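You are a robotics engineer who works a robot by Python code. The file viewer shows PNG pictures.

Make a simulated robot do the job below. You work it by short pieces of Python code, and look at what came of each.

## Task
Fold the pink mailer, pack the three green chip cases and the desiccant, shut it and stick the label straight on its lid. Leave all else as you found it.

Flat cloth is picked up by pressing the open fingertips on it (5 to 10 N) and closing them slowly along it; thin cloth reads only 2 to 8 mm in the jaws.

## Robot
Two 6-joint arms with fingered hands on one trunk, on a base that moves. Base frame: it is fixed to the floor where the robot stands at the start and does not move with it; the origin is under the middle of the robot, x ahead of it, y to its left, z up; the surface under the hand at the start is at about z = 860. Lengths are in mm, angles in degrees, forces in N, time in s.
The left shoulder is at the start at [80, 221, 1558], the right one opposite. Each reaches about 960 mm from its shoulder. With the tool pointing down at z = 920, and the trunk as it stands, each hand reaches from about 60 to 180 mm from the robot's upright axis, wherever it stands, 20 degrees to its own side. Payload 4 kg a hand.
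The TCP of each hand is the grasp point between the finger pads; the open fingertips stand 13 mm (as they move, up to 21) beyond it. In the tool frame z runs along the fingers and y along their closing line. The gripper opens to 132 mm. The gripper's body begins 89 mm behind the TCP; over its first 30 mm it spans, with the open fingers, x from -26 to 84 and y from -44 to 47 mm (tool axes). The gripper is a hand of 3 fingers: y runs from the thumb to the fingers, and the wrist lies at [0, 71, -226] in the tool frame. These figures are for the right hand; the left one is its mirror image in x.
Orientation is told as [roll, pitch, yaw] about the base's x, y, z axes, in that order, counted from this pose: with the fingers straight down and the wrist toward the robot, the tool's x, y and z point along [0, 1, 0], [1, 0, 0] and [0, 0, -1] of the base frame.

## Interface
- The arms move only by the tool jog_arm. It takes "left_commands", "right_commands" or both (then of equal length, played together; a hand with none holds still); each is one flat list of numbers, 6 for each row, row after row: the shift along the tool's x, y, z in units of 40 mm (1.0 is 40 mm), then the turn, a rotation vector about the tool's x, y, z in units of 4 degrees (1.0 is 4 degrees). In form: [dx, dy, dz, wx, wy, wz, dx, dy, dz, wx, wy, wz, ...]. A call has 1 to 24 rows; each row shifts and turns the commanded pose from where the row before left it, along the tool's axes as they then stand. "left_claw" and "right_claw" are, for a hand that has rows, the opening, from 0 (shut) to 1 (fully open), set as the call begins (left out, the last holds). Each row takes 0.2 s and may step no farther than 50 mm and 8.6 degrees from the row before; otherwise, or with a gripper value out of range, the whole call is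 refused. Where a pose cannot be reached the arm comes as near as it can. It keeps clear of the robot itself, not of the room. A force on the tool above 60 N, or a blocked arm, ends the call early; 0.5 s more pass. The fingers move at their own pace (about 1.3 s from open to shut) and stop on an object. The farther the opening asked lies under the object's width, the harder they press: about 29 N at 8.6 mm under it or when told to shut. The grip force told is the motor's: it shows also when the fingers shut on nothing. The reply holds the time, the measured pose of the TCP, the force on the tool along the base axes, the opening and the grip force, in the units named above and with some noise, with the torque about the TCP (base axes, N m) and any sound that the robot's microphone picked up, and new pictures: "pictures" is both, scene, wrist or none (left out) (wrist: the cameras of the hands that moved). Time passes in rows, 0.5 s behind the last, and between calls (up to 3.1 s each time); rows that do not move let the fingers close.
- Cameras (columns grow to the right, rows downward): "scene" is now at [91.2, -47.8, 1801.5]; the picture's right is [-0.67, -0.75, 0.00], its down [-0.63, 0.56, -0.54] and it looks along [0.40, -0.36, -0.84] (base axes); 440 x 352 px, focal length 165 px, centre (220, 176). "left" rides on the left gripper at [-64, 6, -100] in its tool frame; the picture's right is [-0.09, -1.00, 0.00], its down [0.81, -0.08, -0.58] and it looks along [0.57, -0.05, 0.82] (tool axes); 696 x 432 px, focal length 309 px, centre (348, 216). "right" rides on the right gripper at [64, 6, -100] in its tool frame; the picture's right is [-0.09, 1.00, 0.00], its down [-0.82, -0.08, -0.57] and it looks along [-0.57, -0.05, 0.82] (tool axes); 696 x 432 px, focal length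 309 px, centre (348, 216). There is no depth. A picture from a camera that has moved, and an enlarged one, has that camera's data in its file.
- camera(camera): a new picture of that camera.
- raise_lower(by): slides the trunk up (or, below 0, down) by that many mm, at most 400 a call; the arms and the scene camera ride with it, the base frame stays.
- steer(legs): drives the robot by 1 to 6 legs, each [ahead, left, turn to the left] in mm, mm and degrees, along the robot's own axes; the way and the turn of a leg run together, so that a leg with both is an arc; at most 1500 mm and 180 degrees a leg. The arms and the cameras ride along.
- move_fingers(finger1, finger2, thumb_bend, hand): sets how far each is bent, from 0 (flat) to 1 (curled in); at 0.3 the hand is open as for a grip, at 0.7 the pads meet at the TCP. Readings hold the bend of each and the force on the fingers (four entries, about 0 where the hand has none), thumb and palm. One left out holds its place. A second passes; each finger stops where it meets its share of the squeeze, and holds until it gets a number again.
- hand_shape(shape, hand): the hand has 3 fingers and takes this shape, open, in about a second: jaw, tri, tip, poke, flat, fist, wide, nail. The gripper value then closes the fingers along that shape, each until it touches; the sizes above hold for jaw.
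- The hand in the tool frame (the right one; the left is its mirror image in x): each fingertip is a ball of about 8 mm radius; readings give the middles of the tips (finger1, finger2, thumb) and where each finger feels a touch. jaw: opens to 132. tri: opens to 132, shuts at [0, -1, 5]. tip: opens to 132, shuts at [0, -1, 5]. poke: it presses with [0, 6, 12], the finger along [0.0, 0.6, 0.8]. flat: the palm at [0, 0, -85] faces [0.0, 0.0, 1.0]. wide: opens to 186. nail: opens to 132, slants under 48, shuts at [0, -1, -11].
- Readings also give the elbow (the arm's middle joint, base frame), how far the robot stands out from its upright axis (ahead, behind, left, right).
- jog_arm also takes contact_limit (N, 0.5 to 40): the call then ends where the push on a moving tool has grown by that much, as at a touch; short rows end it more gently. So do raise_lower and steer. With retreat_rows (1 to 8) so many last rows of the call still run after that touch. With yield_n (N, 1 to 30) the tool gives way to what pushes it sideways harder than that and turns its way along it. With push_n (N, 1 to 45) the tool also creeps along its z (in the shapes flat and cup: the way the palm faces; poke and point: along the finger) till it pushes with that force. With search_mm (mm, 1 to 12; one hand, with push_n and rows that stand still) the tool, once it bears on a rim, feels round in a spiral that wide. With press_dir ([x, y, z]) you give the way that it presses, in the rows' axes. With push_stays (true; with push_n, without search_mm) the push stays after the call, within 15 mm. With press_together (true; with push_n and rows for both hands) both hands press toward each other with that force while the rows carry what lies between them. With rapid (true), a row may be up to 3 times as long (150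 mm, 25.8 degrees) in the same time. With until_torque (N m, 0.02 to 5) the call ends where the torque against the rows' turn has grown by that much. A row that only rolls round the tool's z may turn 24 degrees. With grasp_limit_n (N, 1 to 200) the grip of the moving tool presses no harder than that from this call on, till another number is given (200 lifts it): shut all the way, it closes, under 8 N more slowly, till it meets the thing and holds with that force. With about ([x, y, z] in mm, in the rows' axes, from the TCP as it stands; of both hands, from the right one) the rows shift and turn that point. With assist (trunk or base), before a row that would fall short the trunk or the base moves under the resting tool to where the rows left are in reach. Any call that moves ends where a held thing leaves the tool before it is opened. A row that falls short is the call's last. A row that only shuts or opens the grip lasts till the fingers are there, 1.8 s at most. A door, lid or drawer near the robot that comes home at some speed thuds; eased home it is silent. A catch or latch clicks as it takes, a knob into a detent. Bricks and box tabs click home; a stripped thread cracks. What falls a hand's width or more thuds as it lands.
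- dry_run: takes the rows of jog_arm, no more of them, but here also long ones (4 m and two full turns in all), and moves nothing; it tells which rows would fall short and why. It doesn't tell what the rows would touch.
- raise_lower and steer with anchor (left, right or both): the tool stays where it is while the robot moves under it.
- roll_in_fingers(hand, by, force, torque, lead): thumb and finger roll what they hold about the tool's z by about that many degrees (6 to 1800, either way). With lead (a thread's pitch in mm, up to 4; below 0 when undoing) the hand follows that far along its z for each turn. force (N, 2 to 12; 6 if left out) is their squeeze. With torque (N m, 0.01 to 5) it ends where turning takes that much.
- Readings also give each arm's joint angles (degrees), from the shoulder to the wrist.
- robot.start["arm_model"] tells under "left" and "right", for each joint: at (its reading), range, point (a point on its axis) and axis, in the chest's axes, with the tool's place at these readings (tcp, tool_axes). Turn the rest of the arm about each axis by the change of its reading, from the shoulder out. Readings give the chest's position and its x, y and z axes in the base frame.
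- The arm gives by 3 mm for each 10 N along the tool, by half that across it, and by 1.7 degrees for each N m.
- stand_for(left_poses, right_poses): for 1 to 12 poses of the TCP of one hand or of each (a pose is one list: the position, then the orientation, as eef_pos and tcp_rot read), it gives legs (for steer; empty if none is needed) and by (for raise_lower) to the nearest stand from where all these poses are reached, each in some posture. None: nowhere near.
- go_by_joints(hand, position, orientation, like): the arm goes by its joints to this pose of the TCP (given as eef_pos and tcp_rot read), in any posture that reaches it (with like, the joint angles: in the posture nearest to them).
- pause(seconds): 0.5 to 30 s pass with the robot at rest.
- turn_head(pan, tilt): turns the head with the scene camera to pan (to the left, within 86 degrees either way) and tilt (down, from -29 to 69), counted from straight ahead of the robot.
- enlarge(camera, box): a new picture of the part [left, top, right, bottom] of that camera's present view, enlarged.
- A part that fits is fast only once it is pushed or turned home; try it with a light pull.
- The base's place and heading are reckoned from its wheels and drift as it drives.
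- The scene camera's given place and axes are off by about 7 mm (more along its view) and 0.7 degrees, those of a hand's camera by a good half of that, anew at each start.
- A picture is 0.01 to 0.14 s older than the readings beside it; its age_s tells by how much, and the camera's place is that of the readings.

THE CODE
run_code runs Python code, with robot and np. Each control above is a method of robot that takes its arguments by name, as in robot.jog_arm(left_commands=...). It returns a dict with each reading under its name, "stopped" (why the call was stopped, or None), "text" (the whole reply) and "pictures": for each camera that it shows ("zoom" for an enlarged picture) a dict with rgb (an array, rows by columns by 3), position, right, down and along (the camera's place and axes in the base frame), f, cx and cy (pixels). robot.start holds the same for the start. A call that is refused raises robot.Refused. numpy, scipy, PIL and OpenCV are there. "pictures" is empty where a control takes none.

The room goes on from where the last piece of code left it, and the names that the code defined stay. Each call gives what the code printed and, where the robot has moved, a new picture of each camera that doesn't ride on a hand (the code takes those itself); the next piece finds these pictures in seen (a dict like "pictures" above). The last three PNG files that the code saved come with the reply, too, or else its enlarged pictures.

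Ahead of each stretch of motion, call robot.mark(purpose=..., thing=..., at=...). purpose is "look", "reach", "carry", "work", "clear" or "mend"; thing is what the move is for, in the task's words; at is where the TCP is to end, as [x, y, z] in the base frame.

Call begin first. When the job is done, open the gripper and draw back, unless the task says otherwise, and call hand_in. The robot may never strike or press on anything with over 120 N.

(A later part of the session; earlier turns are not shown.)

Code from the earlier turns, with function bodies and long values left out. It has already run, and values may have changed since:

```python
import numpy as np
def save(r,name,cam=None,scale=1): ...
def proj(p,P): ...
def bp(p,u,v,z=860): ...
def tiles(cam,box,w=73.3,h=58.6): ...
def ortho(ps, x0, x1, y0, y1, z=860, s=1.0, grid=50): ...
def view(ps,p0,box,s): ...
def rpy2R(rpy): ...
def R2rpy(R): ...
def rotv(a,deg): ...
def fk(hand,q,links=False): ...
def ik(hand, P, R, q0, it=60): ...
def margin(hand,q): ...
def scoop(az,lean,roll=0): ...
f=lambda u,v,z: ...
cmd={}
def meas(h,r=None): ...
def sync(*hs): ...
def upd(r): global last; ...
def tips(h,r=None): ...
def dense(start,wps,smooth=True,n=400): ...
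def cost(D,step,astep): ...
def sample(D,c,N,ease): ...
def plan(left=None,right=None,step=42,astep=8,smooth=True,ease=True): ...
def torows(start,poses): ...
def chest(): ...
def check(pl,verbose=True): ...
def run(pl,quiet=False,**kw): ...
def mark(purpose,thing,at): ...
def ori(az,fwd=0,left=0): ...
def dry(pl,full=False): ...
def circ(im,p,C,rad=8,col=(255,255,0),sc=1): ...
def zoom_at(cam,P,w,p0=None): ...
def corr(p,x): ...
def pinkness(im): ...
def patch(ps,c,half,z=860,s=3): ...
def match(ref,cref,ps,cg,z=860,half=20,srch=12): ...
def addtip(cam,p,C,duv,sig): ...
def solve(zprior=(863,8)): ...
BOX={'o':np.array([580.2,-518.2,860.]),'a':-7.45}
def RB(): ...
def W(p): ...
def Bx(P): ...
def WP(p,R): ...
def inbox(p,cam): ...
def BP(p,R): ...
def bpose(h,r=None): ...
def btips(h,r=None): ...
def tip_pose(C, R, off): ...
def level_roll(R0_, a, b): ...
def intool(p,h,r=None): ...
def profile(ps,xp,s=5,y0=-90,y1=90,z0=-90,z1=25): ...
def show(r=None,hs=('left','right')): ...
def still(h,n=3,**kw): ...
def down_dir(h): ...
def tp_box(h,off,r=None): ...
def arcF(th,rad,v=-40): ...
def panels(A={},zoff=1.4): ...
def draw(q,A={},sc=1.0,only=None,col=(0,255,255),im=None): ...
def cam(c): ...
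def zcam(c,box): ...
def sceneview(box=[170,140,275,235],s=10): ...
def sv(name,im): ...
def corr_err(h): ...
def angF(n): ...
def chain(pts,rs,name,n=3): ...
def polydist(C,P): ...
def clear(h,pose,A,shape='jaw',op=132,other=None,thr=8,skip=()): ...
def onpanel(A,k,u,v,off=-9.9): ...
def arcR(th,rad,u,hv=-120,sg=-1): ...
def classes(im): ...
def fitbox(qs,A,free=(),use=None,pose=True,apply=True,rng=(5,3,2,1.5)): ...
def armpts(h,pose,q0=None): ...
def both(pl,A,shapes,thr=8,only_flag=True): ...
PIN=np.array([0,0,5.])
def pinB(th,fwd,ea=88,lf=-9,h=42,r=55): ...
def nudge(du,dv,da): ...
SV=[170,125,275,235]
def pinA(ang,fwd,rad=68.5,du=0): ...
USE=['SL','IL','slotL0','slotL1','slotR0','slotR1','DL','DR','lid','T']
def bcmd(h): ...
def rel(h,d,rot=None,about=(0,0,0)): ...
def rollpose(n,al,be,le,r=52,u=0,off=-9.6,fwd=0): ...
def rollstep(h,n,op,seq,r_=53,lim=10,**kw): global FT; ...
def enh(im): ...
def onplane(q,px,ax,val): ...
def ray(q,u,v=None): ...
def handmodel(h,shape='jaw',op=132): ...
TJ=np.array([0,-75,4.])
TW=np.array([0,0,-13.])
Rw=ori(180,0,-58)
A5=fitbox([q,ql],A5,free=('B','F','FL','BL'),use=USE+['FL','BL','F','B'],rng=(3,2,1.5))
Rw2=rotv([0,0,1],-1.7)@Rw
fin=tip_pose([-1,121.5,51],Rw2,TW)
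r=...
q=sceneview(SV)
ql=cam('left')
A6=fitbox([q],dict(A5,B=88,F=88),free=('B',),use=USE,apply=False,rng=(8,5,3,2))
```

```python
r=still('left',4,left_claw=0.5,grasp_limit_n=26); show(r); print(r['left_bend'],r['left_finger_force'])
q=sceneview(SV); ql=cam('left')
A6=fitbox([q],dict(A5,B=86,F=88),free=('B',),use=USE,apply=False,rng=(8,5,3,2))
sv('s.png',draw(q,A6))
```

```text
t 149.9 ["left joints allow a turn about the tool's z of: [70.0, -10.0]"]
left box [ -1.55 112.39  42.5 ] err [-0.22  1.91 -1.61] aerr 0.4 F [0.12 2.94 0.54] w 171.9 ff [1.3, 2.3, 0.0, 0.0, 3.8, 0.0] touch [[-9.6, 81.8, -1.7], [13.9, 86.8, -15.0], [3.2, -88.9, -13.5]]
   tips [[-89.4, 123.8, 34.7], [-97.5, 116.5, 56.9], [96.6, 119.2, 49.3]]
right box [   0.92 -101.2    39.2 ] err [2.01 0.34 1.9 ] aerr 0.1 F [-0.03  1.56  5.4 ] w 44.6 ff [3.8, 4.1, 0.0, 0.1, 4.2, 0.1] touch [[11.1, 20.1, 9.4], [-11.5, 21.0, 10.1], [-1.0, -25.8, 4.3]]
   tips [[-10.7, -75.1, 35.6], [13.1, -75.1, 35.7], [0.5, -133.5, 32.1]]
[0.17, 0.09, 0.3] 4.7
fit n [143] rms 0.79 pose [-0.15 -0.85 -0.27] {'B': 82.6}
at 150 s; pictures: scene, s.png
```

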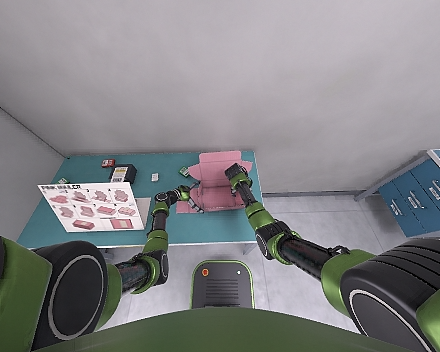

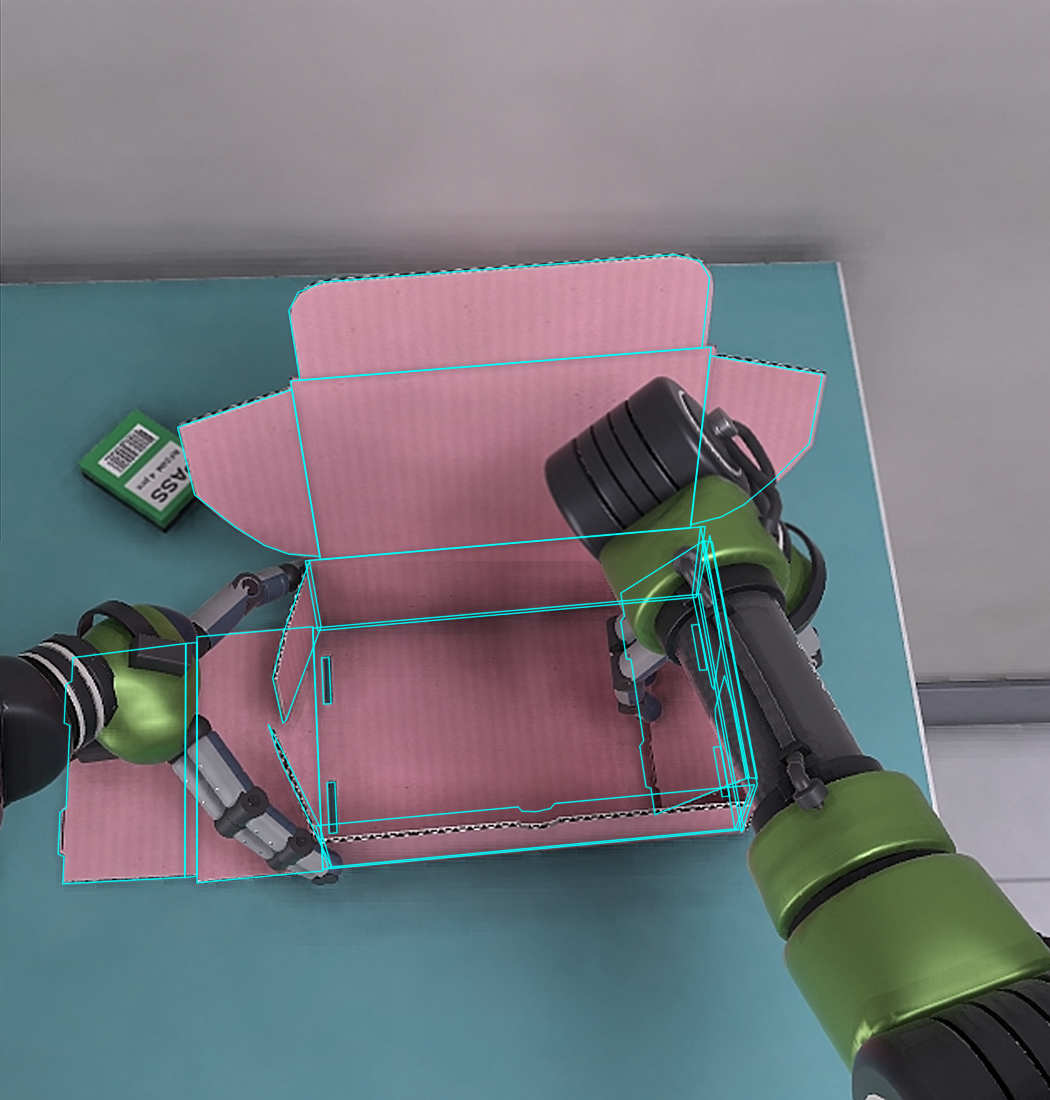

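```python
r=upd(robot.move_fingers(finger1=0.23,finger2=0.18,thumb_bend=0.36,hand='left')); show(r); print(r['left_bend'],r['left_finger_force'])
q=sceneview(SV); ql=cam('left')
A6=fitbox([q],dict(A5,B=86,F=88),free=('B',),use=USE,apply=False,rng=(8,5,3,2))
sv('s.png',draw(q,A6)); sv('l.png',draw(ql,A6,2,only=['F','B','FL','BL','IR']))
```

```text
t 151.1 []
left box [ -0.98 114.1   45.2 ] err [0.35 3.62 1.09] aerr 0.6 F [0.37 6.27 2.98] w 156.5 ff [2.9, 6.4, 0.1, 0.0, 9.3, 0.0] touch [[-7.3, 83.8, 5.3], [13.9, 89.9, -7.2], [1.0, -77.2, -7.1]]
   tips [[-86.2, 122.7, 33.9], [-97.4, 116.3, 58.5], [84.2, 113.9, 47.6]]
right box [  -0.36 -102.32   40.5 ] err [ 0.73 -0.78  3.2 ] aerr 0.3 F [ 0.19 -0.81  5.42] w 42.5 ff [5.3, 3.9, 0.0, 0.1, 7.1, 0.0] touch [[11.1, 16.3, 12.5], [-12.9, 17.1, 11.7], [0.4, -29.2, 4.4]]
   tips [[-11.7, -79.7, 34.1], [12.3, -79.4, 33.3], [-0.5, -136.3, 32.8]]
[0.19, 0.08, 0.32] 9.3
fit n [192] rms 0.58 pose [-1.51 -4.06  0.89] {'B': 91.3}
at 151 s; pictures: scene, s.png, l.png
```

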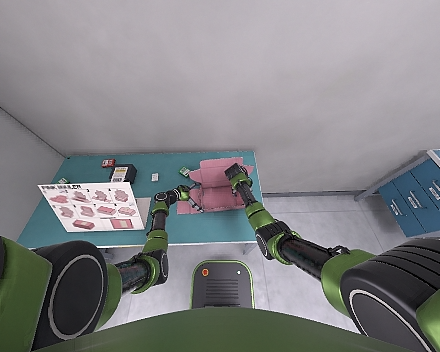

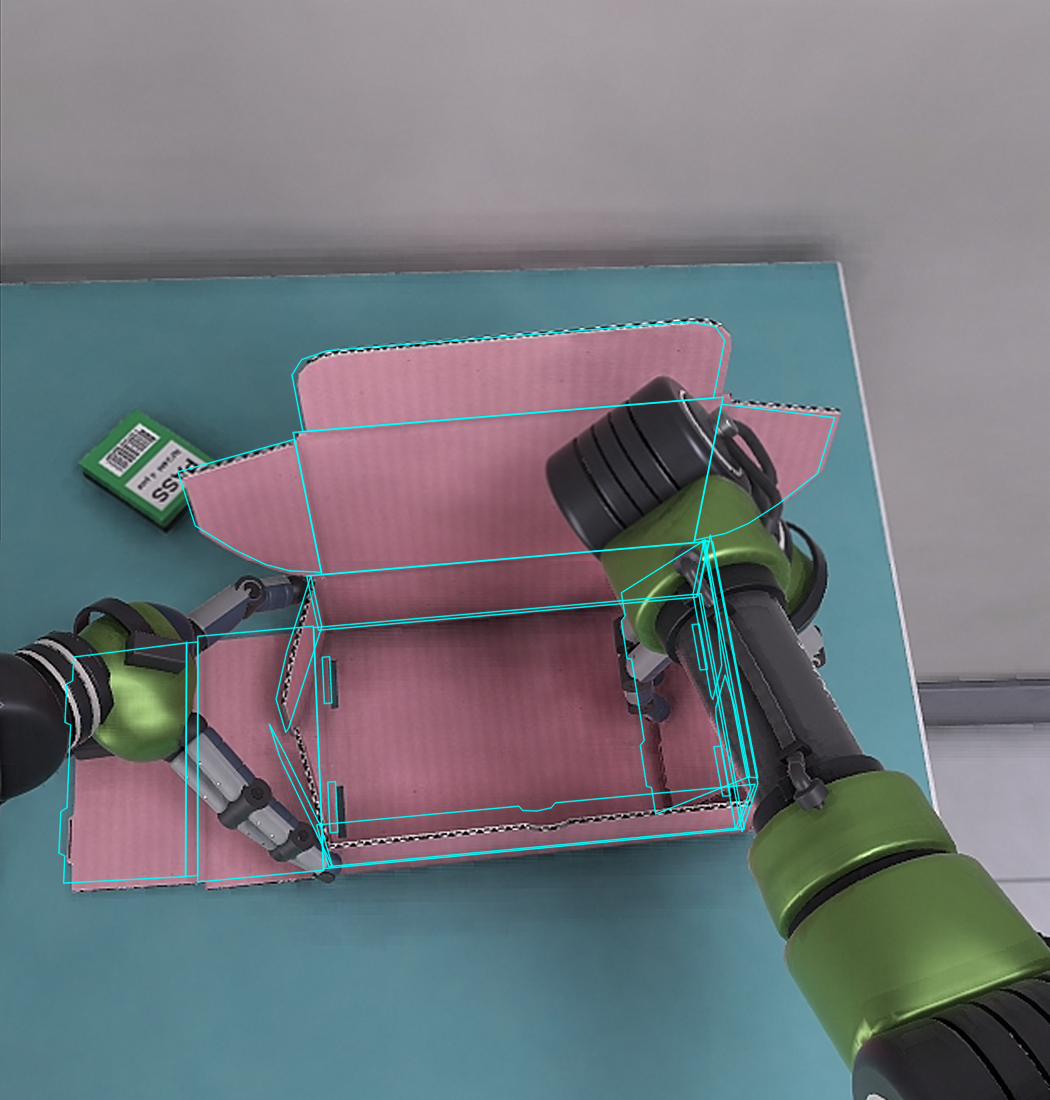

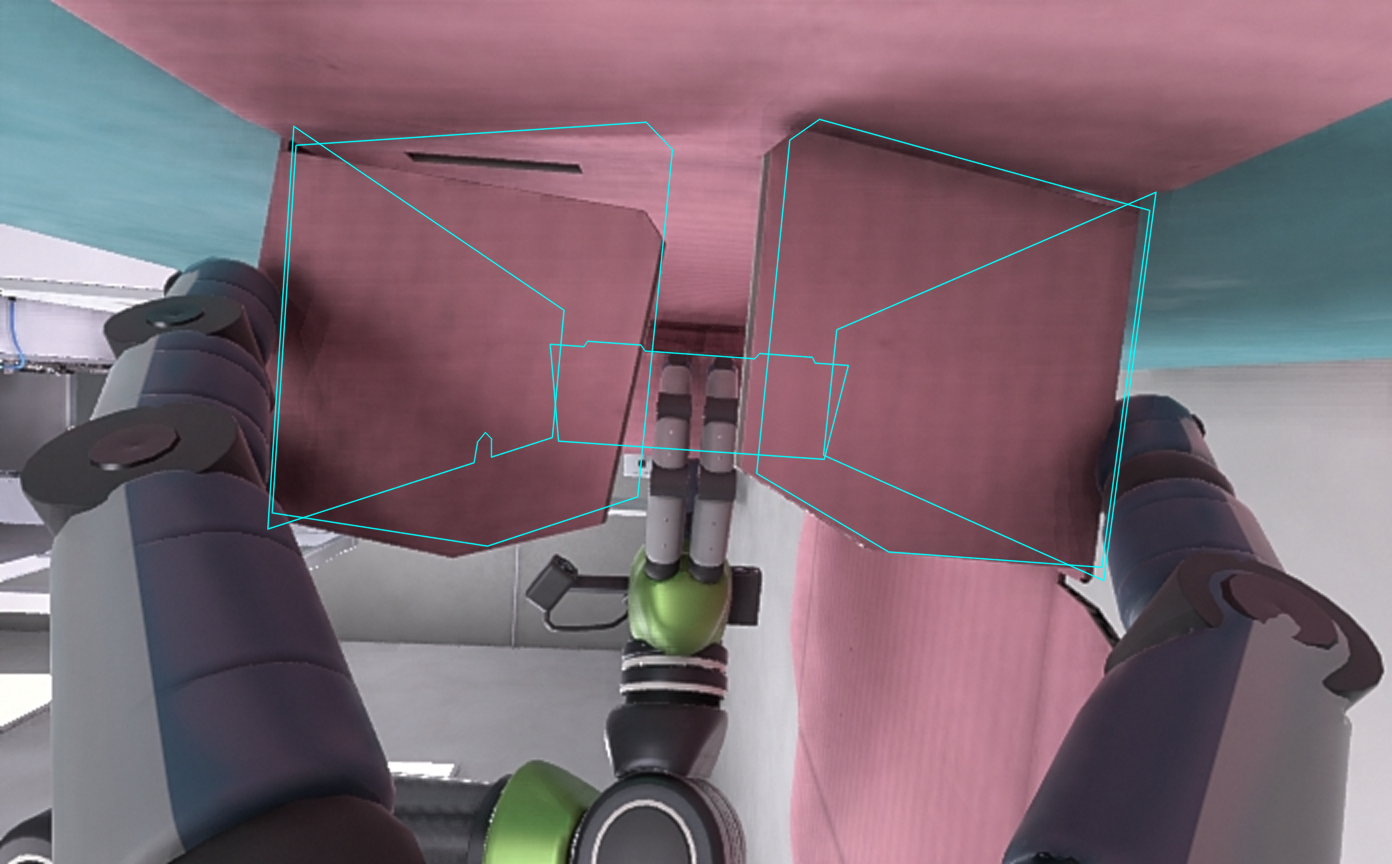

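```python
pl=plan(right=[WP(*rel('right',[0,2,1]))],step=3,ease=False); pl['right']=list(pl['right'])+[pl['right'][-1]]*2
r=run(pl,right_claw=52/132); show(r,['left']); print(r['left_bend'])
q=sceneview(SV)
A6=fitbox([q],dict(A5,B=90,F=88),free=('B',),use=USE,rng=(8,5,3,2)); q=sceneview(SV); ql=cam('left'); qr=cam('right')
sv('s.png',draw(q,A6)); sv('l.png',draw(ql,A6,2,only=['F','B','FL','BL','IR'])); sv('r.png',draw(qr,A6,2,only=['SR','IR','B']))
```

```text
t 152.3 ["right joints allow a turn about the tool's z of: [250.0, -90.0]"]
right box [  -1.08 -101.24   38.7 ] err [ 0.01 -1.7   0.4 ] aerr 0.3 F [ 0.27 -1.25  1.33] w 68.6 ff [0.0, 0.0, 0.0, 0.0, 2.1, 0.0] touch [None, None, [1.5, -42.1, 3.9]]
   tips [[-12.2, -64.4, 38.1], [12.2, -64.8, 38.1], [-2.6, -150.0, 28.6]]
t 152.3 ["right joints allow a turn about the tool's z of: [250.0, -90.0]"]
left box [ -1.5  110.29  42.6 ] err [-0.18 -0.19 -1.51] aerr 0.4 F [-0.11  4.48  2.73] w 138.3 ff [0.0, 0.8, 0.0, 0.0, 1.2, 0.0] touch [None, [15.5, 85.3, 5.4], [4.0, -63.5, -10.8]]
   tips [[-79.9, 114.7, 29.4], [-88.5, 106.1, 52.3], [73.2, 107.0, 41.6]]
[0.26, 0.18, 0.33]
fit n [31] rms 1.25 pose [-38.99  14.27  -5.34] {'B': 78.9}
at 154 s; pictures: scene, s.png, l.png, r.png
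```

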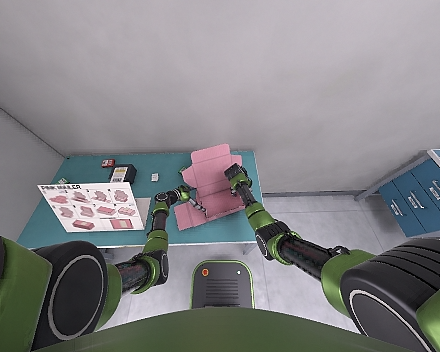

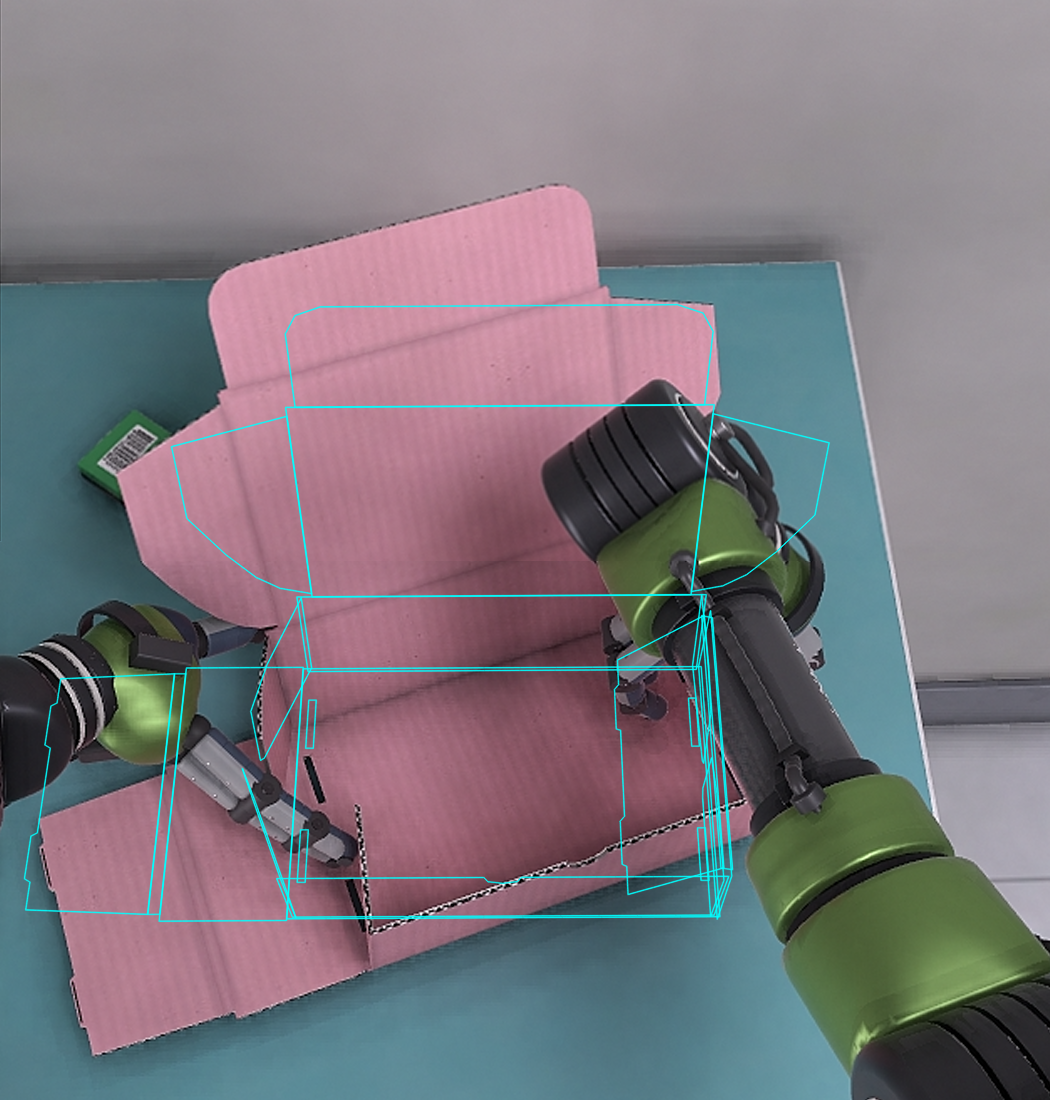

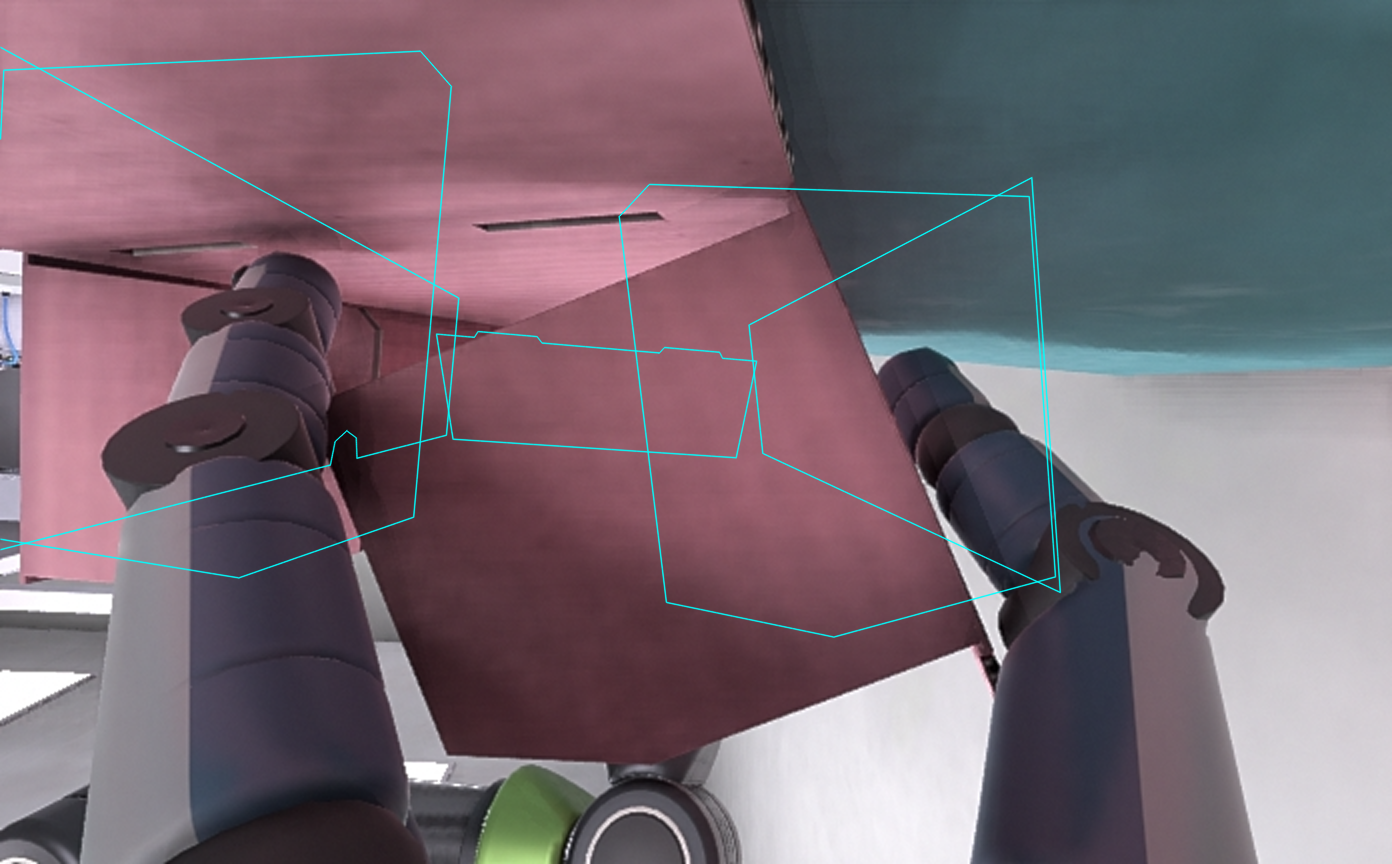

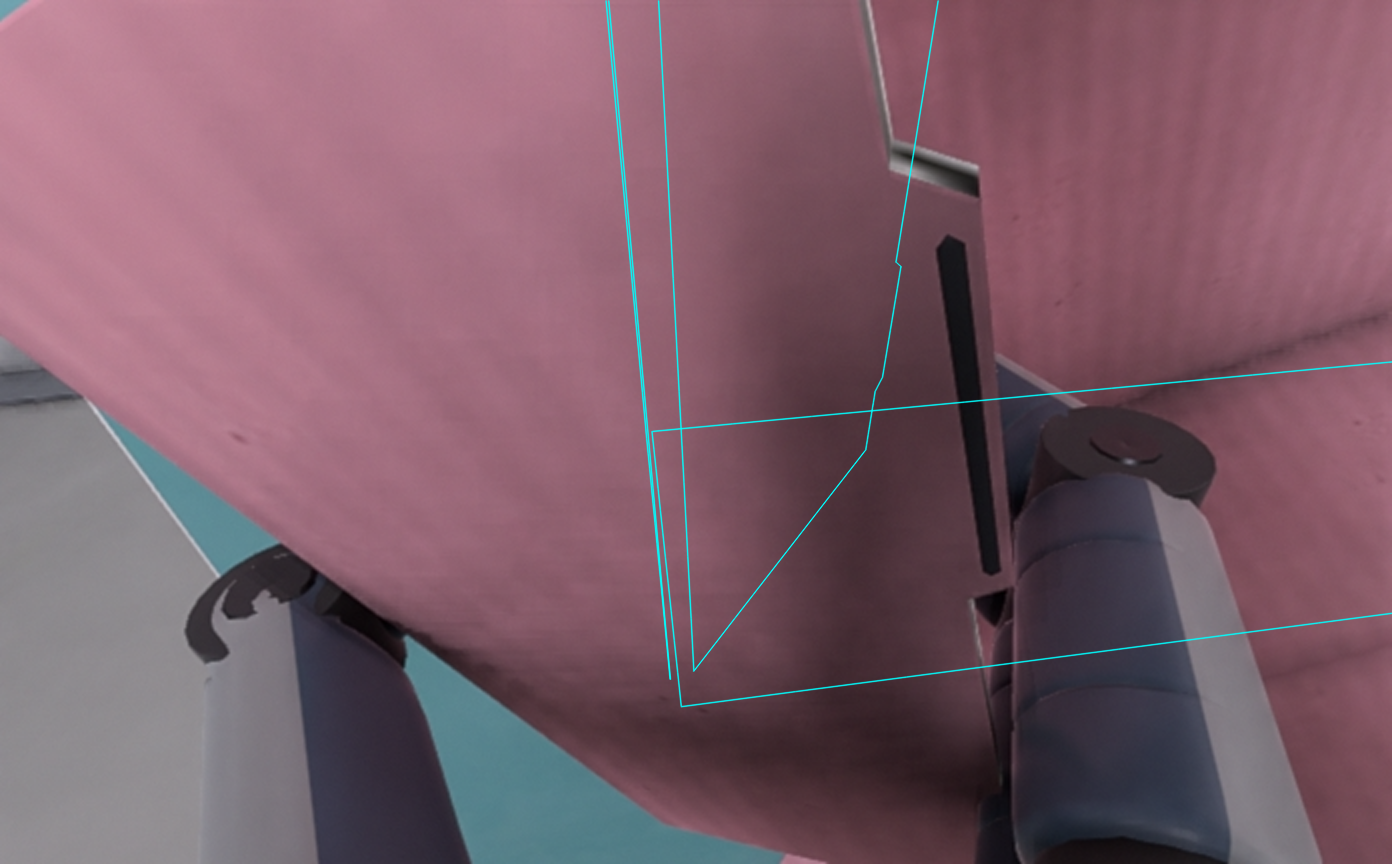

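```python
pts={(92,1055):(-73.5,274.5),(40,820):(73.5,274.5),(370,968):(-80.5,122),(235,1017):(-80.5,197)}
X=np.array([onplane(q,p,2,2.8)[:2] for p in pts]); Y=np.array(list(pts.values()),float)
xc,yc=X.mean(0),Y.mean(0); H_=(Y-yc).T@(X-xc); ang=np.arctan2(H_[0,1]-H_[1,0],H_[0,0]+H_[1,1]); Rz=rotv([0,0,1],np.degrees(ang))[:2,:2]; t=xc-Rz@yc
print(np.degrees(ang),t,(Y@Rz.T+t-X).round(1))
BOX['o']=W(np.r_[t,0]); BOX['a']+=np.degrees(ang)
q=sceneview([170,125,280,240]); 
A7=dict(F=82,B=62,FL=95,BL=68,FR=90,BR=80,SR=65,IR=85)
A7=fitbox([q],A7,free=('B',),use=USE,rng=(12,8,5,3,2)); q=sceneview([170,125,280,240]); ql=cam('left'); qr=cam('right')
print(BOX); show()
sv('s.png',draw(q,A7)); sv('l.png',draw(ql,A7,2,only=['F','B','FL','BL','SL','slotL0','slotL1','FR','BR'])); sv('r.png',draw(qr,A7,2,only=['SR','IR','B']))
```

```text
20.427401993292445 [ 9.12 -8.24] [[-0.3 -2.6]
 [ 1.3  0.6]
 [-0.9  2.8]
 [-0.1 -0.8]]
fit n [147] rms 1.56 pose [-8.22 -0.53 -2.05] {'B': 60.1}
{'o': array([ 533.63, -513.98,  860.  ]), 'a': np.float64(11.925461801802353)}
t 152.3 ["right joints allow a turn about the tool's z of: [250.0, -90.0]"]
left box [60.33 96.6  42.6 ] err [-0.22 -0.14 -1.51] aerr 0.4 F [0.91 4.39 2.73] w 138.3 ff [0.0, 0.8, 0.0, 0.0, 1.2, 0.0] touch [None, [15.5, 85.3, 5.4], [4.0, -63.5, -10.8]]
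   tips [[-15.0, 118.6, 29.4], [-25.3, 112.2, 52.3], [132.4, 76.5, 41.6]]
right box [  13.01 -109.57   38.7 ] err [-0.37 -1.66  0.4 ] aerr 0.3 F [-0.02 -1.28  1.33] w 68.6 ff [0.0, 0.0, 0.0, 0.0, 2.1, 0.0] touch [None, None, [1.5, -42.1, 3.9]]
   tips [[10.5, -71.2, 38.1], [34.1, -77.1, 38.1], [0.5, -156.7, 28.6]]
at 154 s; pictures: s.png, l.png, r.png
```

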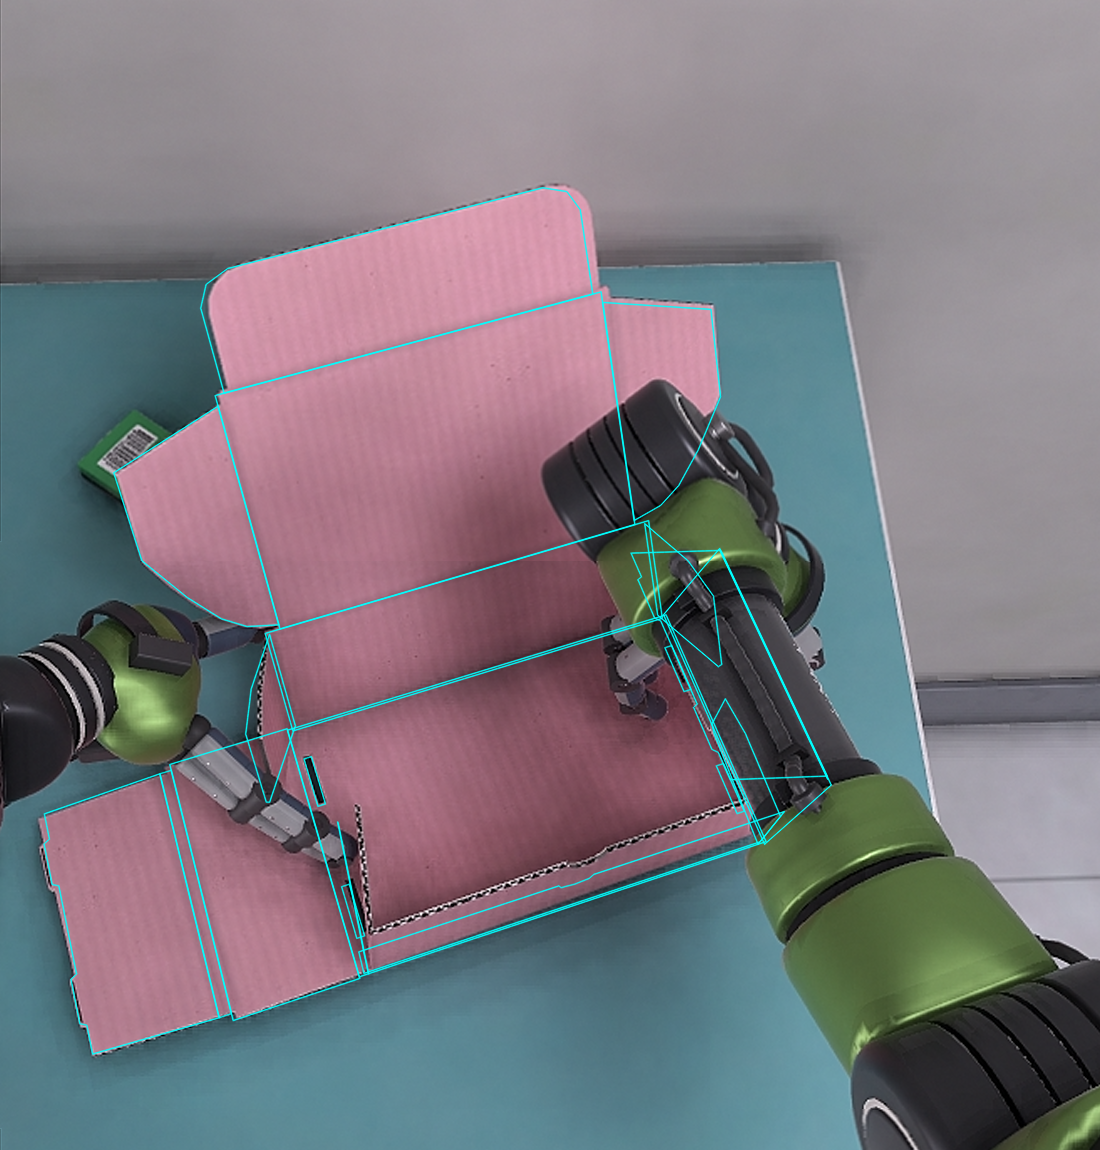

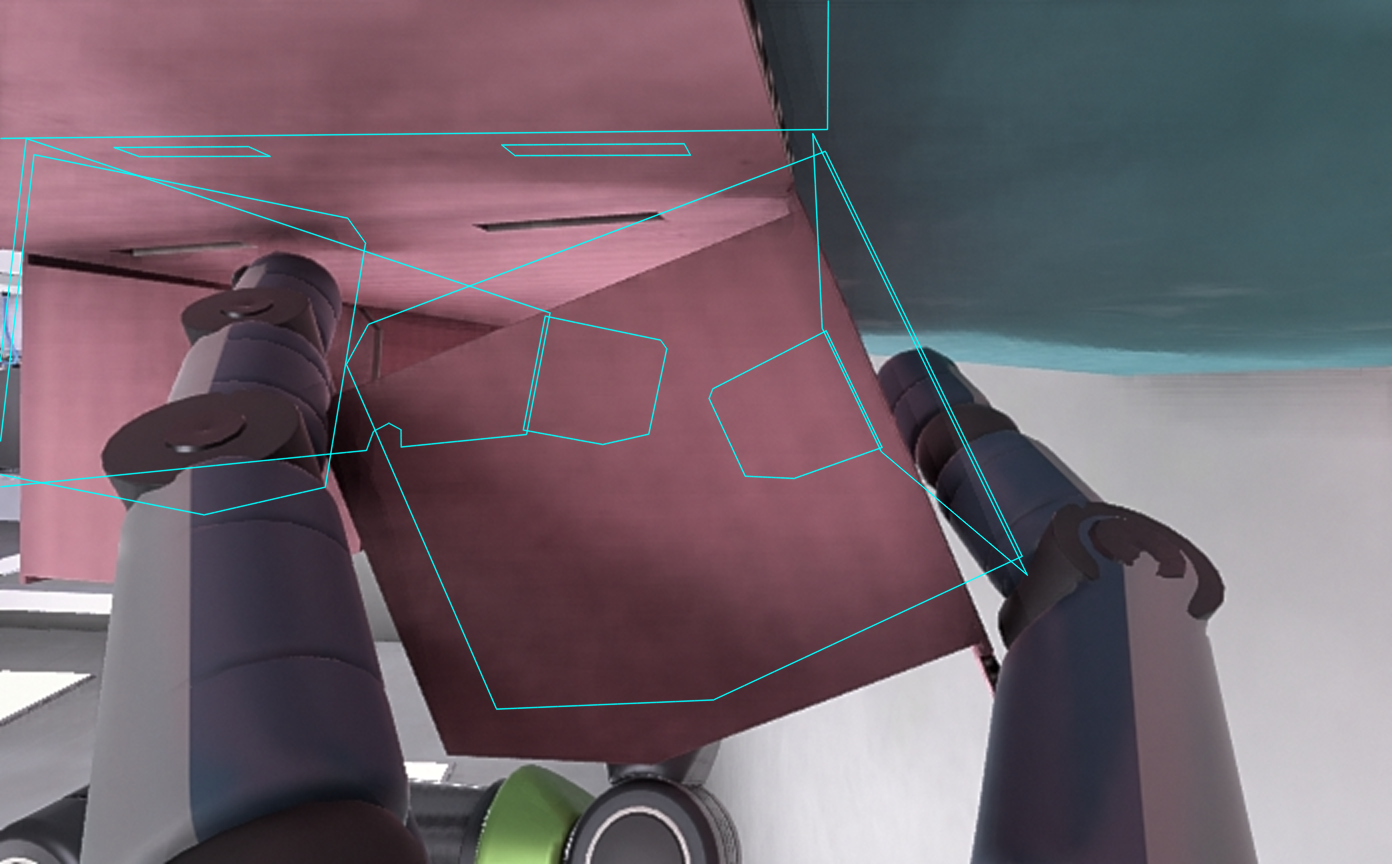

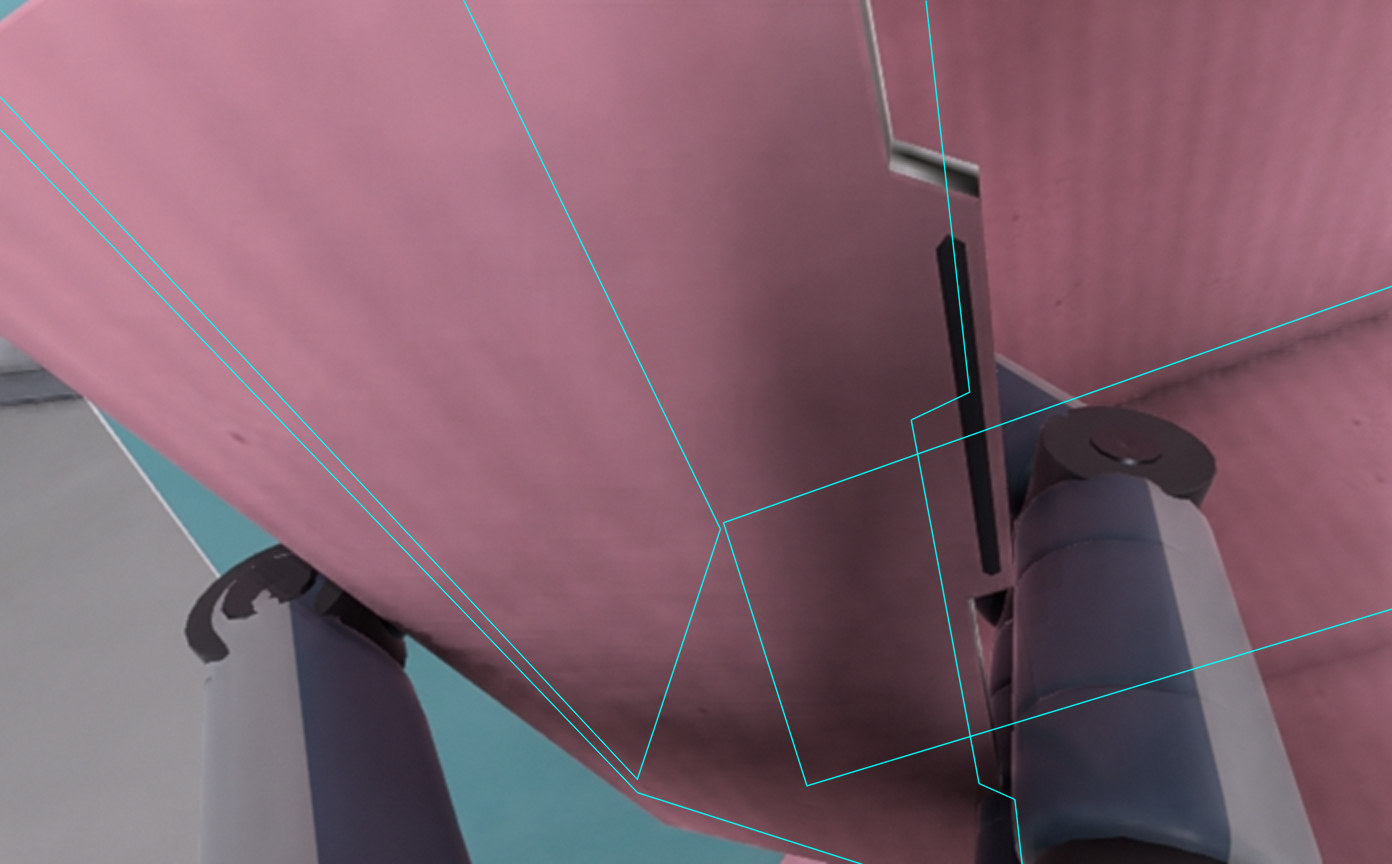

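```python
Pl,Rl=bcmd('left'); Pr,Rr=bcmd('right')
wl=[(Pl-Rl[:,2]*12+[0,0,-4],Rl),(Pl-Rl[:,2]*40+[-4,0,-2],Rl),(Pl-Rl[:,2]*62+[-8,0,0],Rl)]
wr=[(Pr+[-2,-8,0],Rr),(Pr+[-4,-16,6],Rr),(Pr+[-8,-22,55],ori(84,0,0)@rotv([1,0,0],0)),(np.array([2,-150,135.]),scoop(90,0))]
pl=plan(left=[WP(*w) for w in wl],right=[WP(*w) for w in wr],step=22)
for h in pl: pl[h]=[cmd[h]]+list(pl[h])
check(pl)
for p,R_ in pl['right']: print((Bx(p)+RB().T@R_@TJ).round(),end=' ')
mark('mend','pink mailer',W(wr[-1][0]))
r=run(pl,left_claw=1.0,right_claw=1.0)
q=sceneview([170,125,280,240])
A7=fitbox([q],dict(A7,B=56),free=('B',),use=USE,rng=(14,10,6,3,2)); q=sceneview([170,125,280,240]); ql=cam('left'); qr=cam('right')
A7.update(SR=52,IR=76,FL=70,BL=70,FR=70,BR=70)
print(BOX)
sv('s.png',draw(q,A7)); sv('l.png',draw(ql,A7,2,only=['F','B','FL','BL','SL','slotL0','slotL1','FR','BR'])); sv('r.png',draw(qr,A7,2,only=['SR','IR','B','F','FR','BR']))
```

```text
left 8 margins [22, 22, 22, 21, 19, 18, 18, 17] end q [ 20.46   1.38   0.    73.04  71.14 -58.26 154.12]
right 8 margins [22, 23, 21, 19, 18, 17, 17, 17] end q [-18.64  12.92   0.    86.54 -40.38 -97.17 -96.27]
[  -5. -179.   25.] [  -8. -190.   26.] [  -8. -199.   45.] [  -5. -202.   69.] [  -2. -205.   92.] [  -0. -213.  110.] [   1. -221.  124.] [   2. -225.  131.] t 157.8 ["left joints allow a turn about the tool's z of: [100.0, -10.0]", "right joints allow a turn about the tool's z of: [30.0, -70.0]"]
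left box [ 65.   149.68  76.1 ] err [-0.93  2.09 -0.87] aerr 0.2 F [ 0.33 -0.38 -0.4 ] w 185.5 ff [0.0, 0.1, 0.0, 0.1, 0.4, 0.0] touch None
   tips [[-28.9, 191.7, 72.8], [-33.5, 179.5, 92.4], [170.8, 136.8, 85.3]]
right box [   0.95 -152.61  135.4 ] err [-1.05 -2.61  0.4 ] aerr 0.3 F [-0.26 -0.76 -0.2 ] w 131.7 ff [0.0, 0.1, 0.0, 0.0, 0.0, 0.1] touch None
   tips [[-10.8, -78.1, 129.6], [12.4, -78.4, 130.2], [0.5, -228.2, 131.0]]
fit n [149] rms 1.71 pose [-6.85 -6.29  2.76] {'B': 45.0}
{'o': array([ 528.23, -521.56,  860.  ]), 'a': np.float64(14.688512530139233)}
at 158 s; pictures: scene, s.png, l.png, r.png
```

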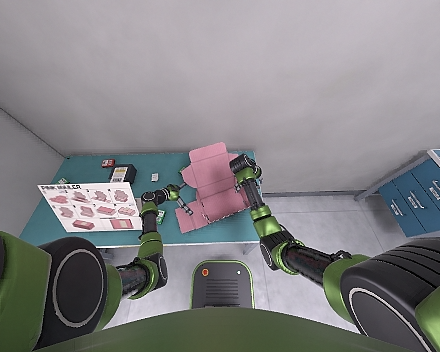

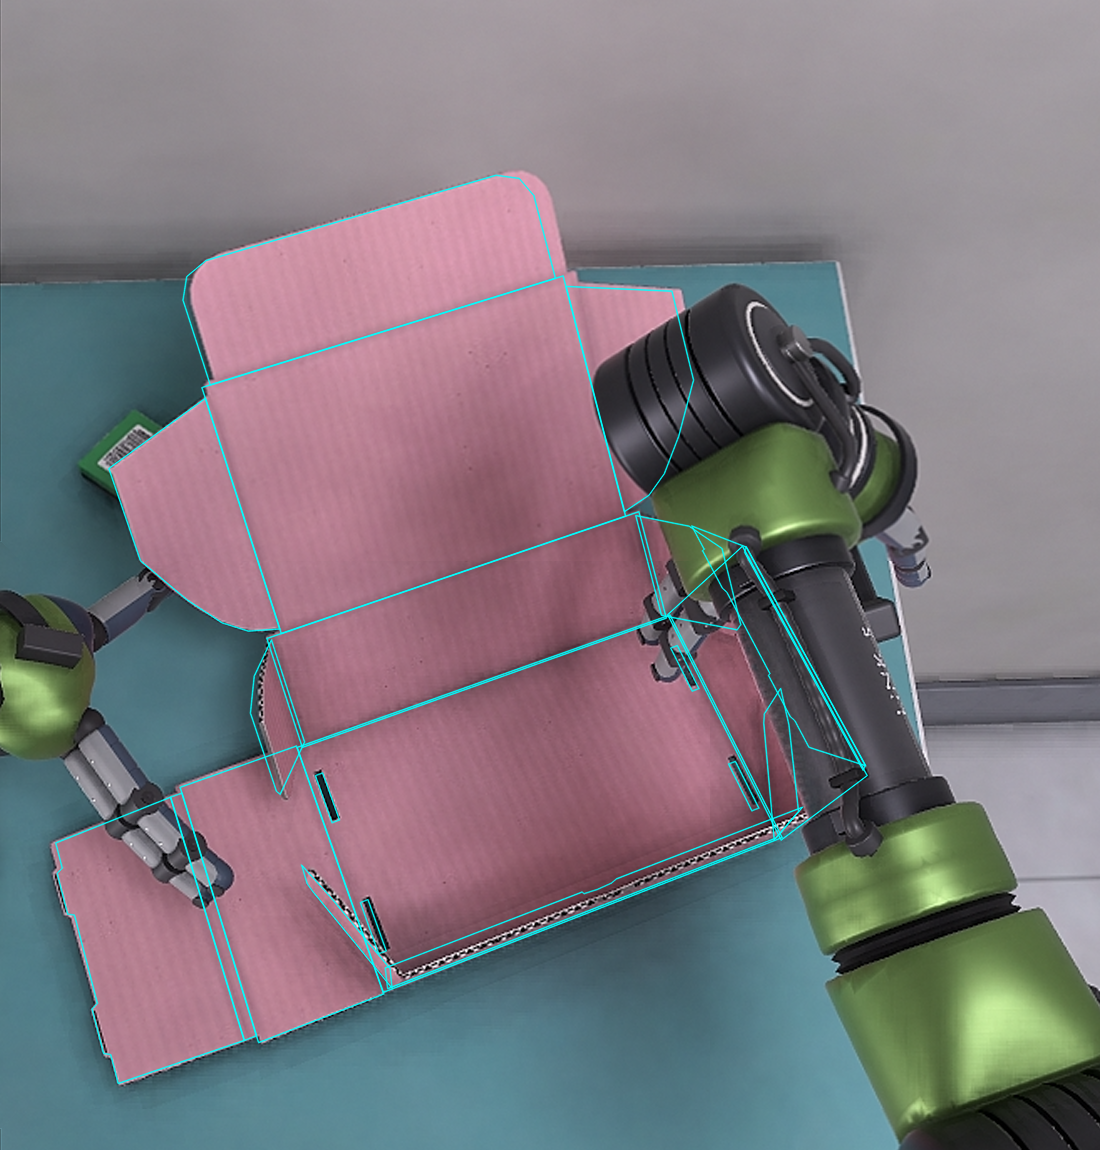

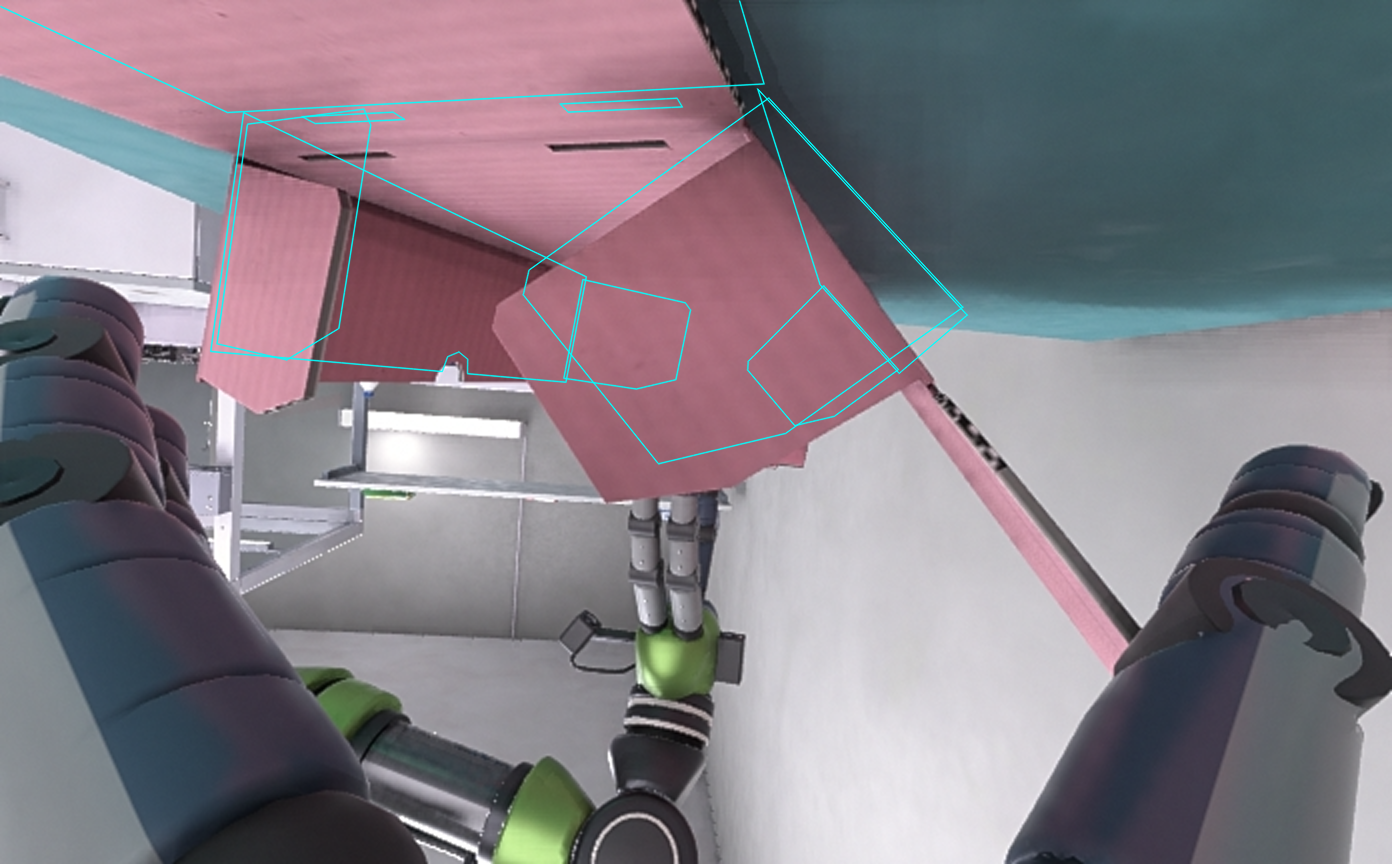

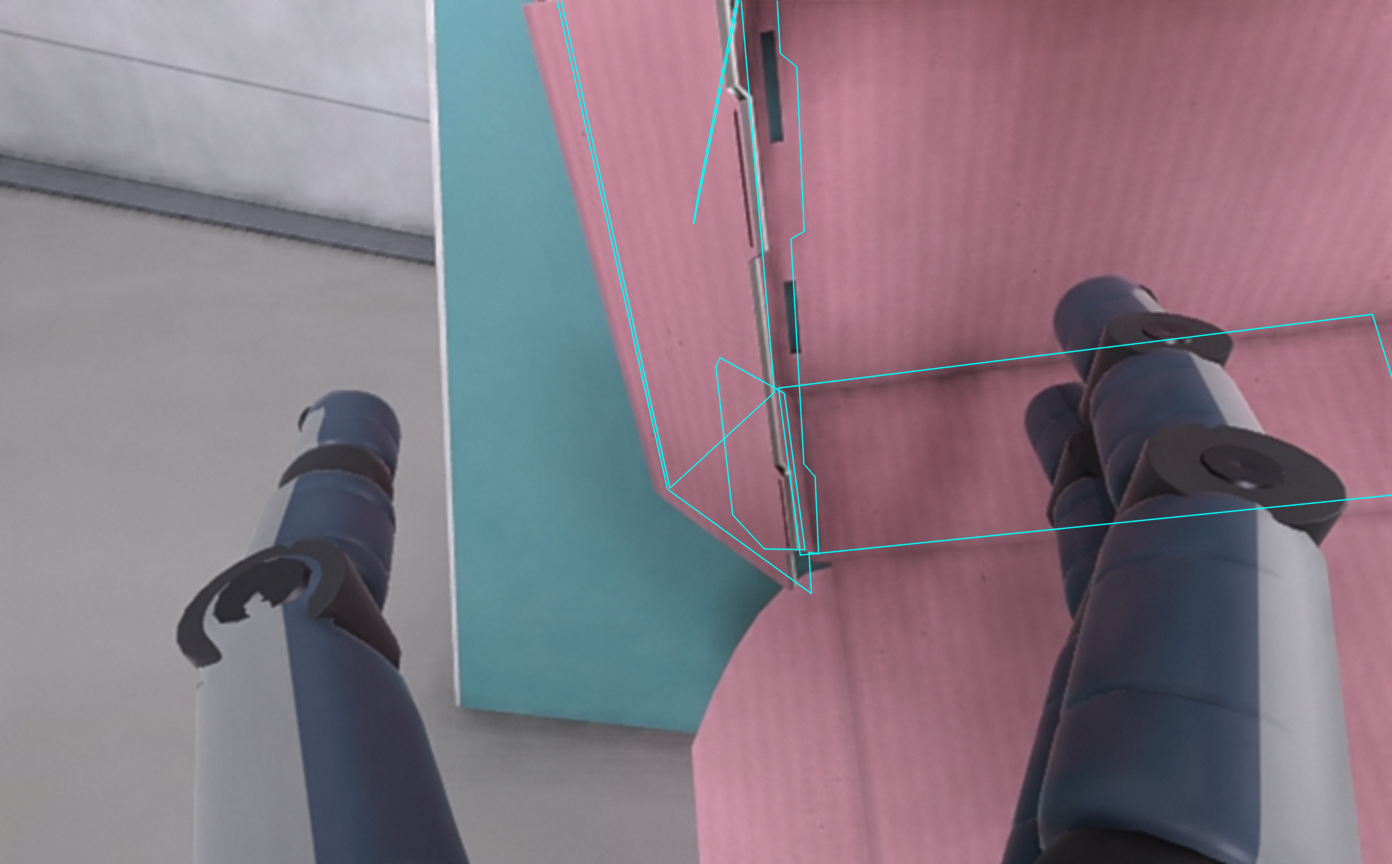

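```python
print(PIN)
def holdR(az,e,roll):
    # tool z to the right and e degrees down, thumb at the back, finger side raised by roll
    R=ori(180,0,-(90-e)); R=R@rotv([0,0,1],roll); return rotv([0,0,1],az-180)@R
AU=dict(F=90,B=89,FL=70,BL=70,FR=80,BR=80,SR=52,IR=76)
for az in (180,172):
  for e in (15,25):
    for roll in (-17,17):
        R=holdR(az,e,roll)
        if R[2,1]<0: continue
        op=120; TJ2=np.array([0,-(op/2+8),4.]); p=tip_pose([89,104,50],R,TJ2)
        Ca,ra,qq=armpts('left',p); print(az,e,roll,qq.round(),clear('left',p,AU,'jaw',op,thr=8),'lowf',(p[0]+R@[-12,op/2+8,5]).round(),W(Ca[0]).round())
```

```text
[0. 0. 5.]
180 15 -17 [ 11. -12.   0.  77.  85. -35. 172.] ['B-th -6', 'FL-f1 5', 'BL-th -5'] lowf [-45.  96.  77.] [ 406. -227. 1009.]
180 25 -17 [  7. -14.   0.  86.  61. -30. 191.] ['B-th -6', 'lid-th 7', 'BL-th -6', 'DL-th 4'] lowf [-45.  91.  75.] [ 411. -247. 1044.]
172 15 -17 [ 16.  -8.   0.  74.  81. -46. 171.] ['B-th -3', 'FL-f1 3', 'BL-th -2'] lowf [-44. 114.  77.] [ 431. -204. 1009.]
172 25 -17 [ 11. -10.   0.  83.  65. -41. 183.] ['B-th -4', 'lid-th 8', 'FL-f1 5', 'BL-th -3', 'DL-th 5'] lowf [-45. 110.  75.] [ 434. -224. 1044.]
at 158 s; pictures: none, as the robot has not moved
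```

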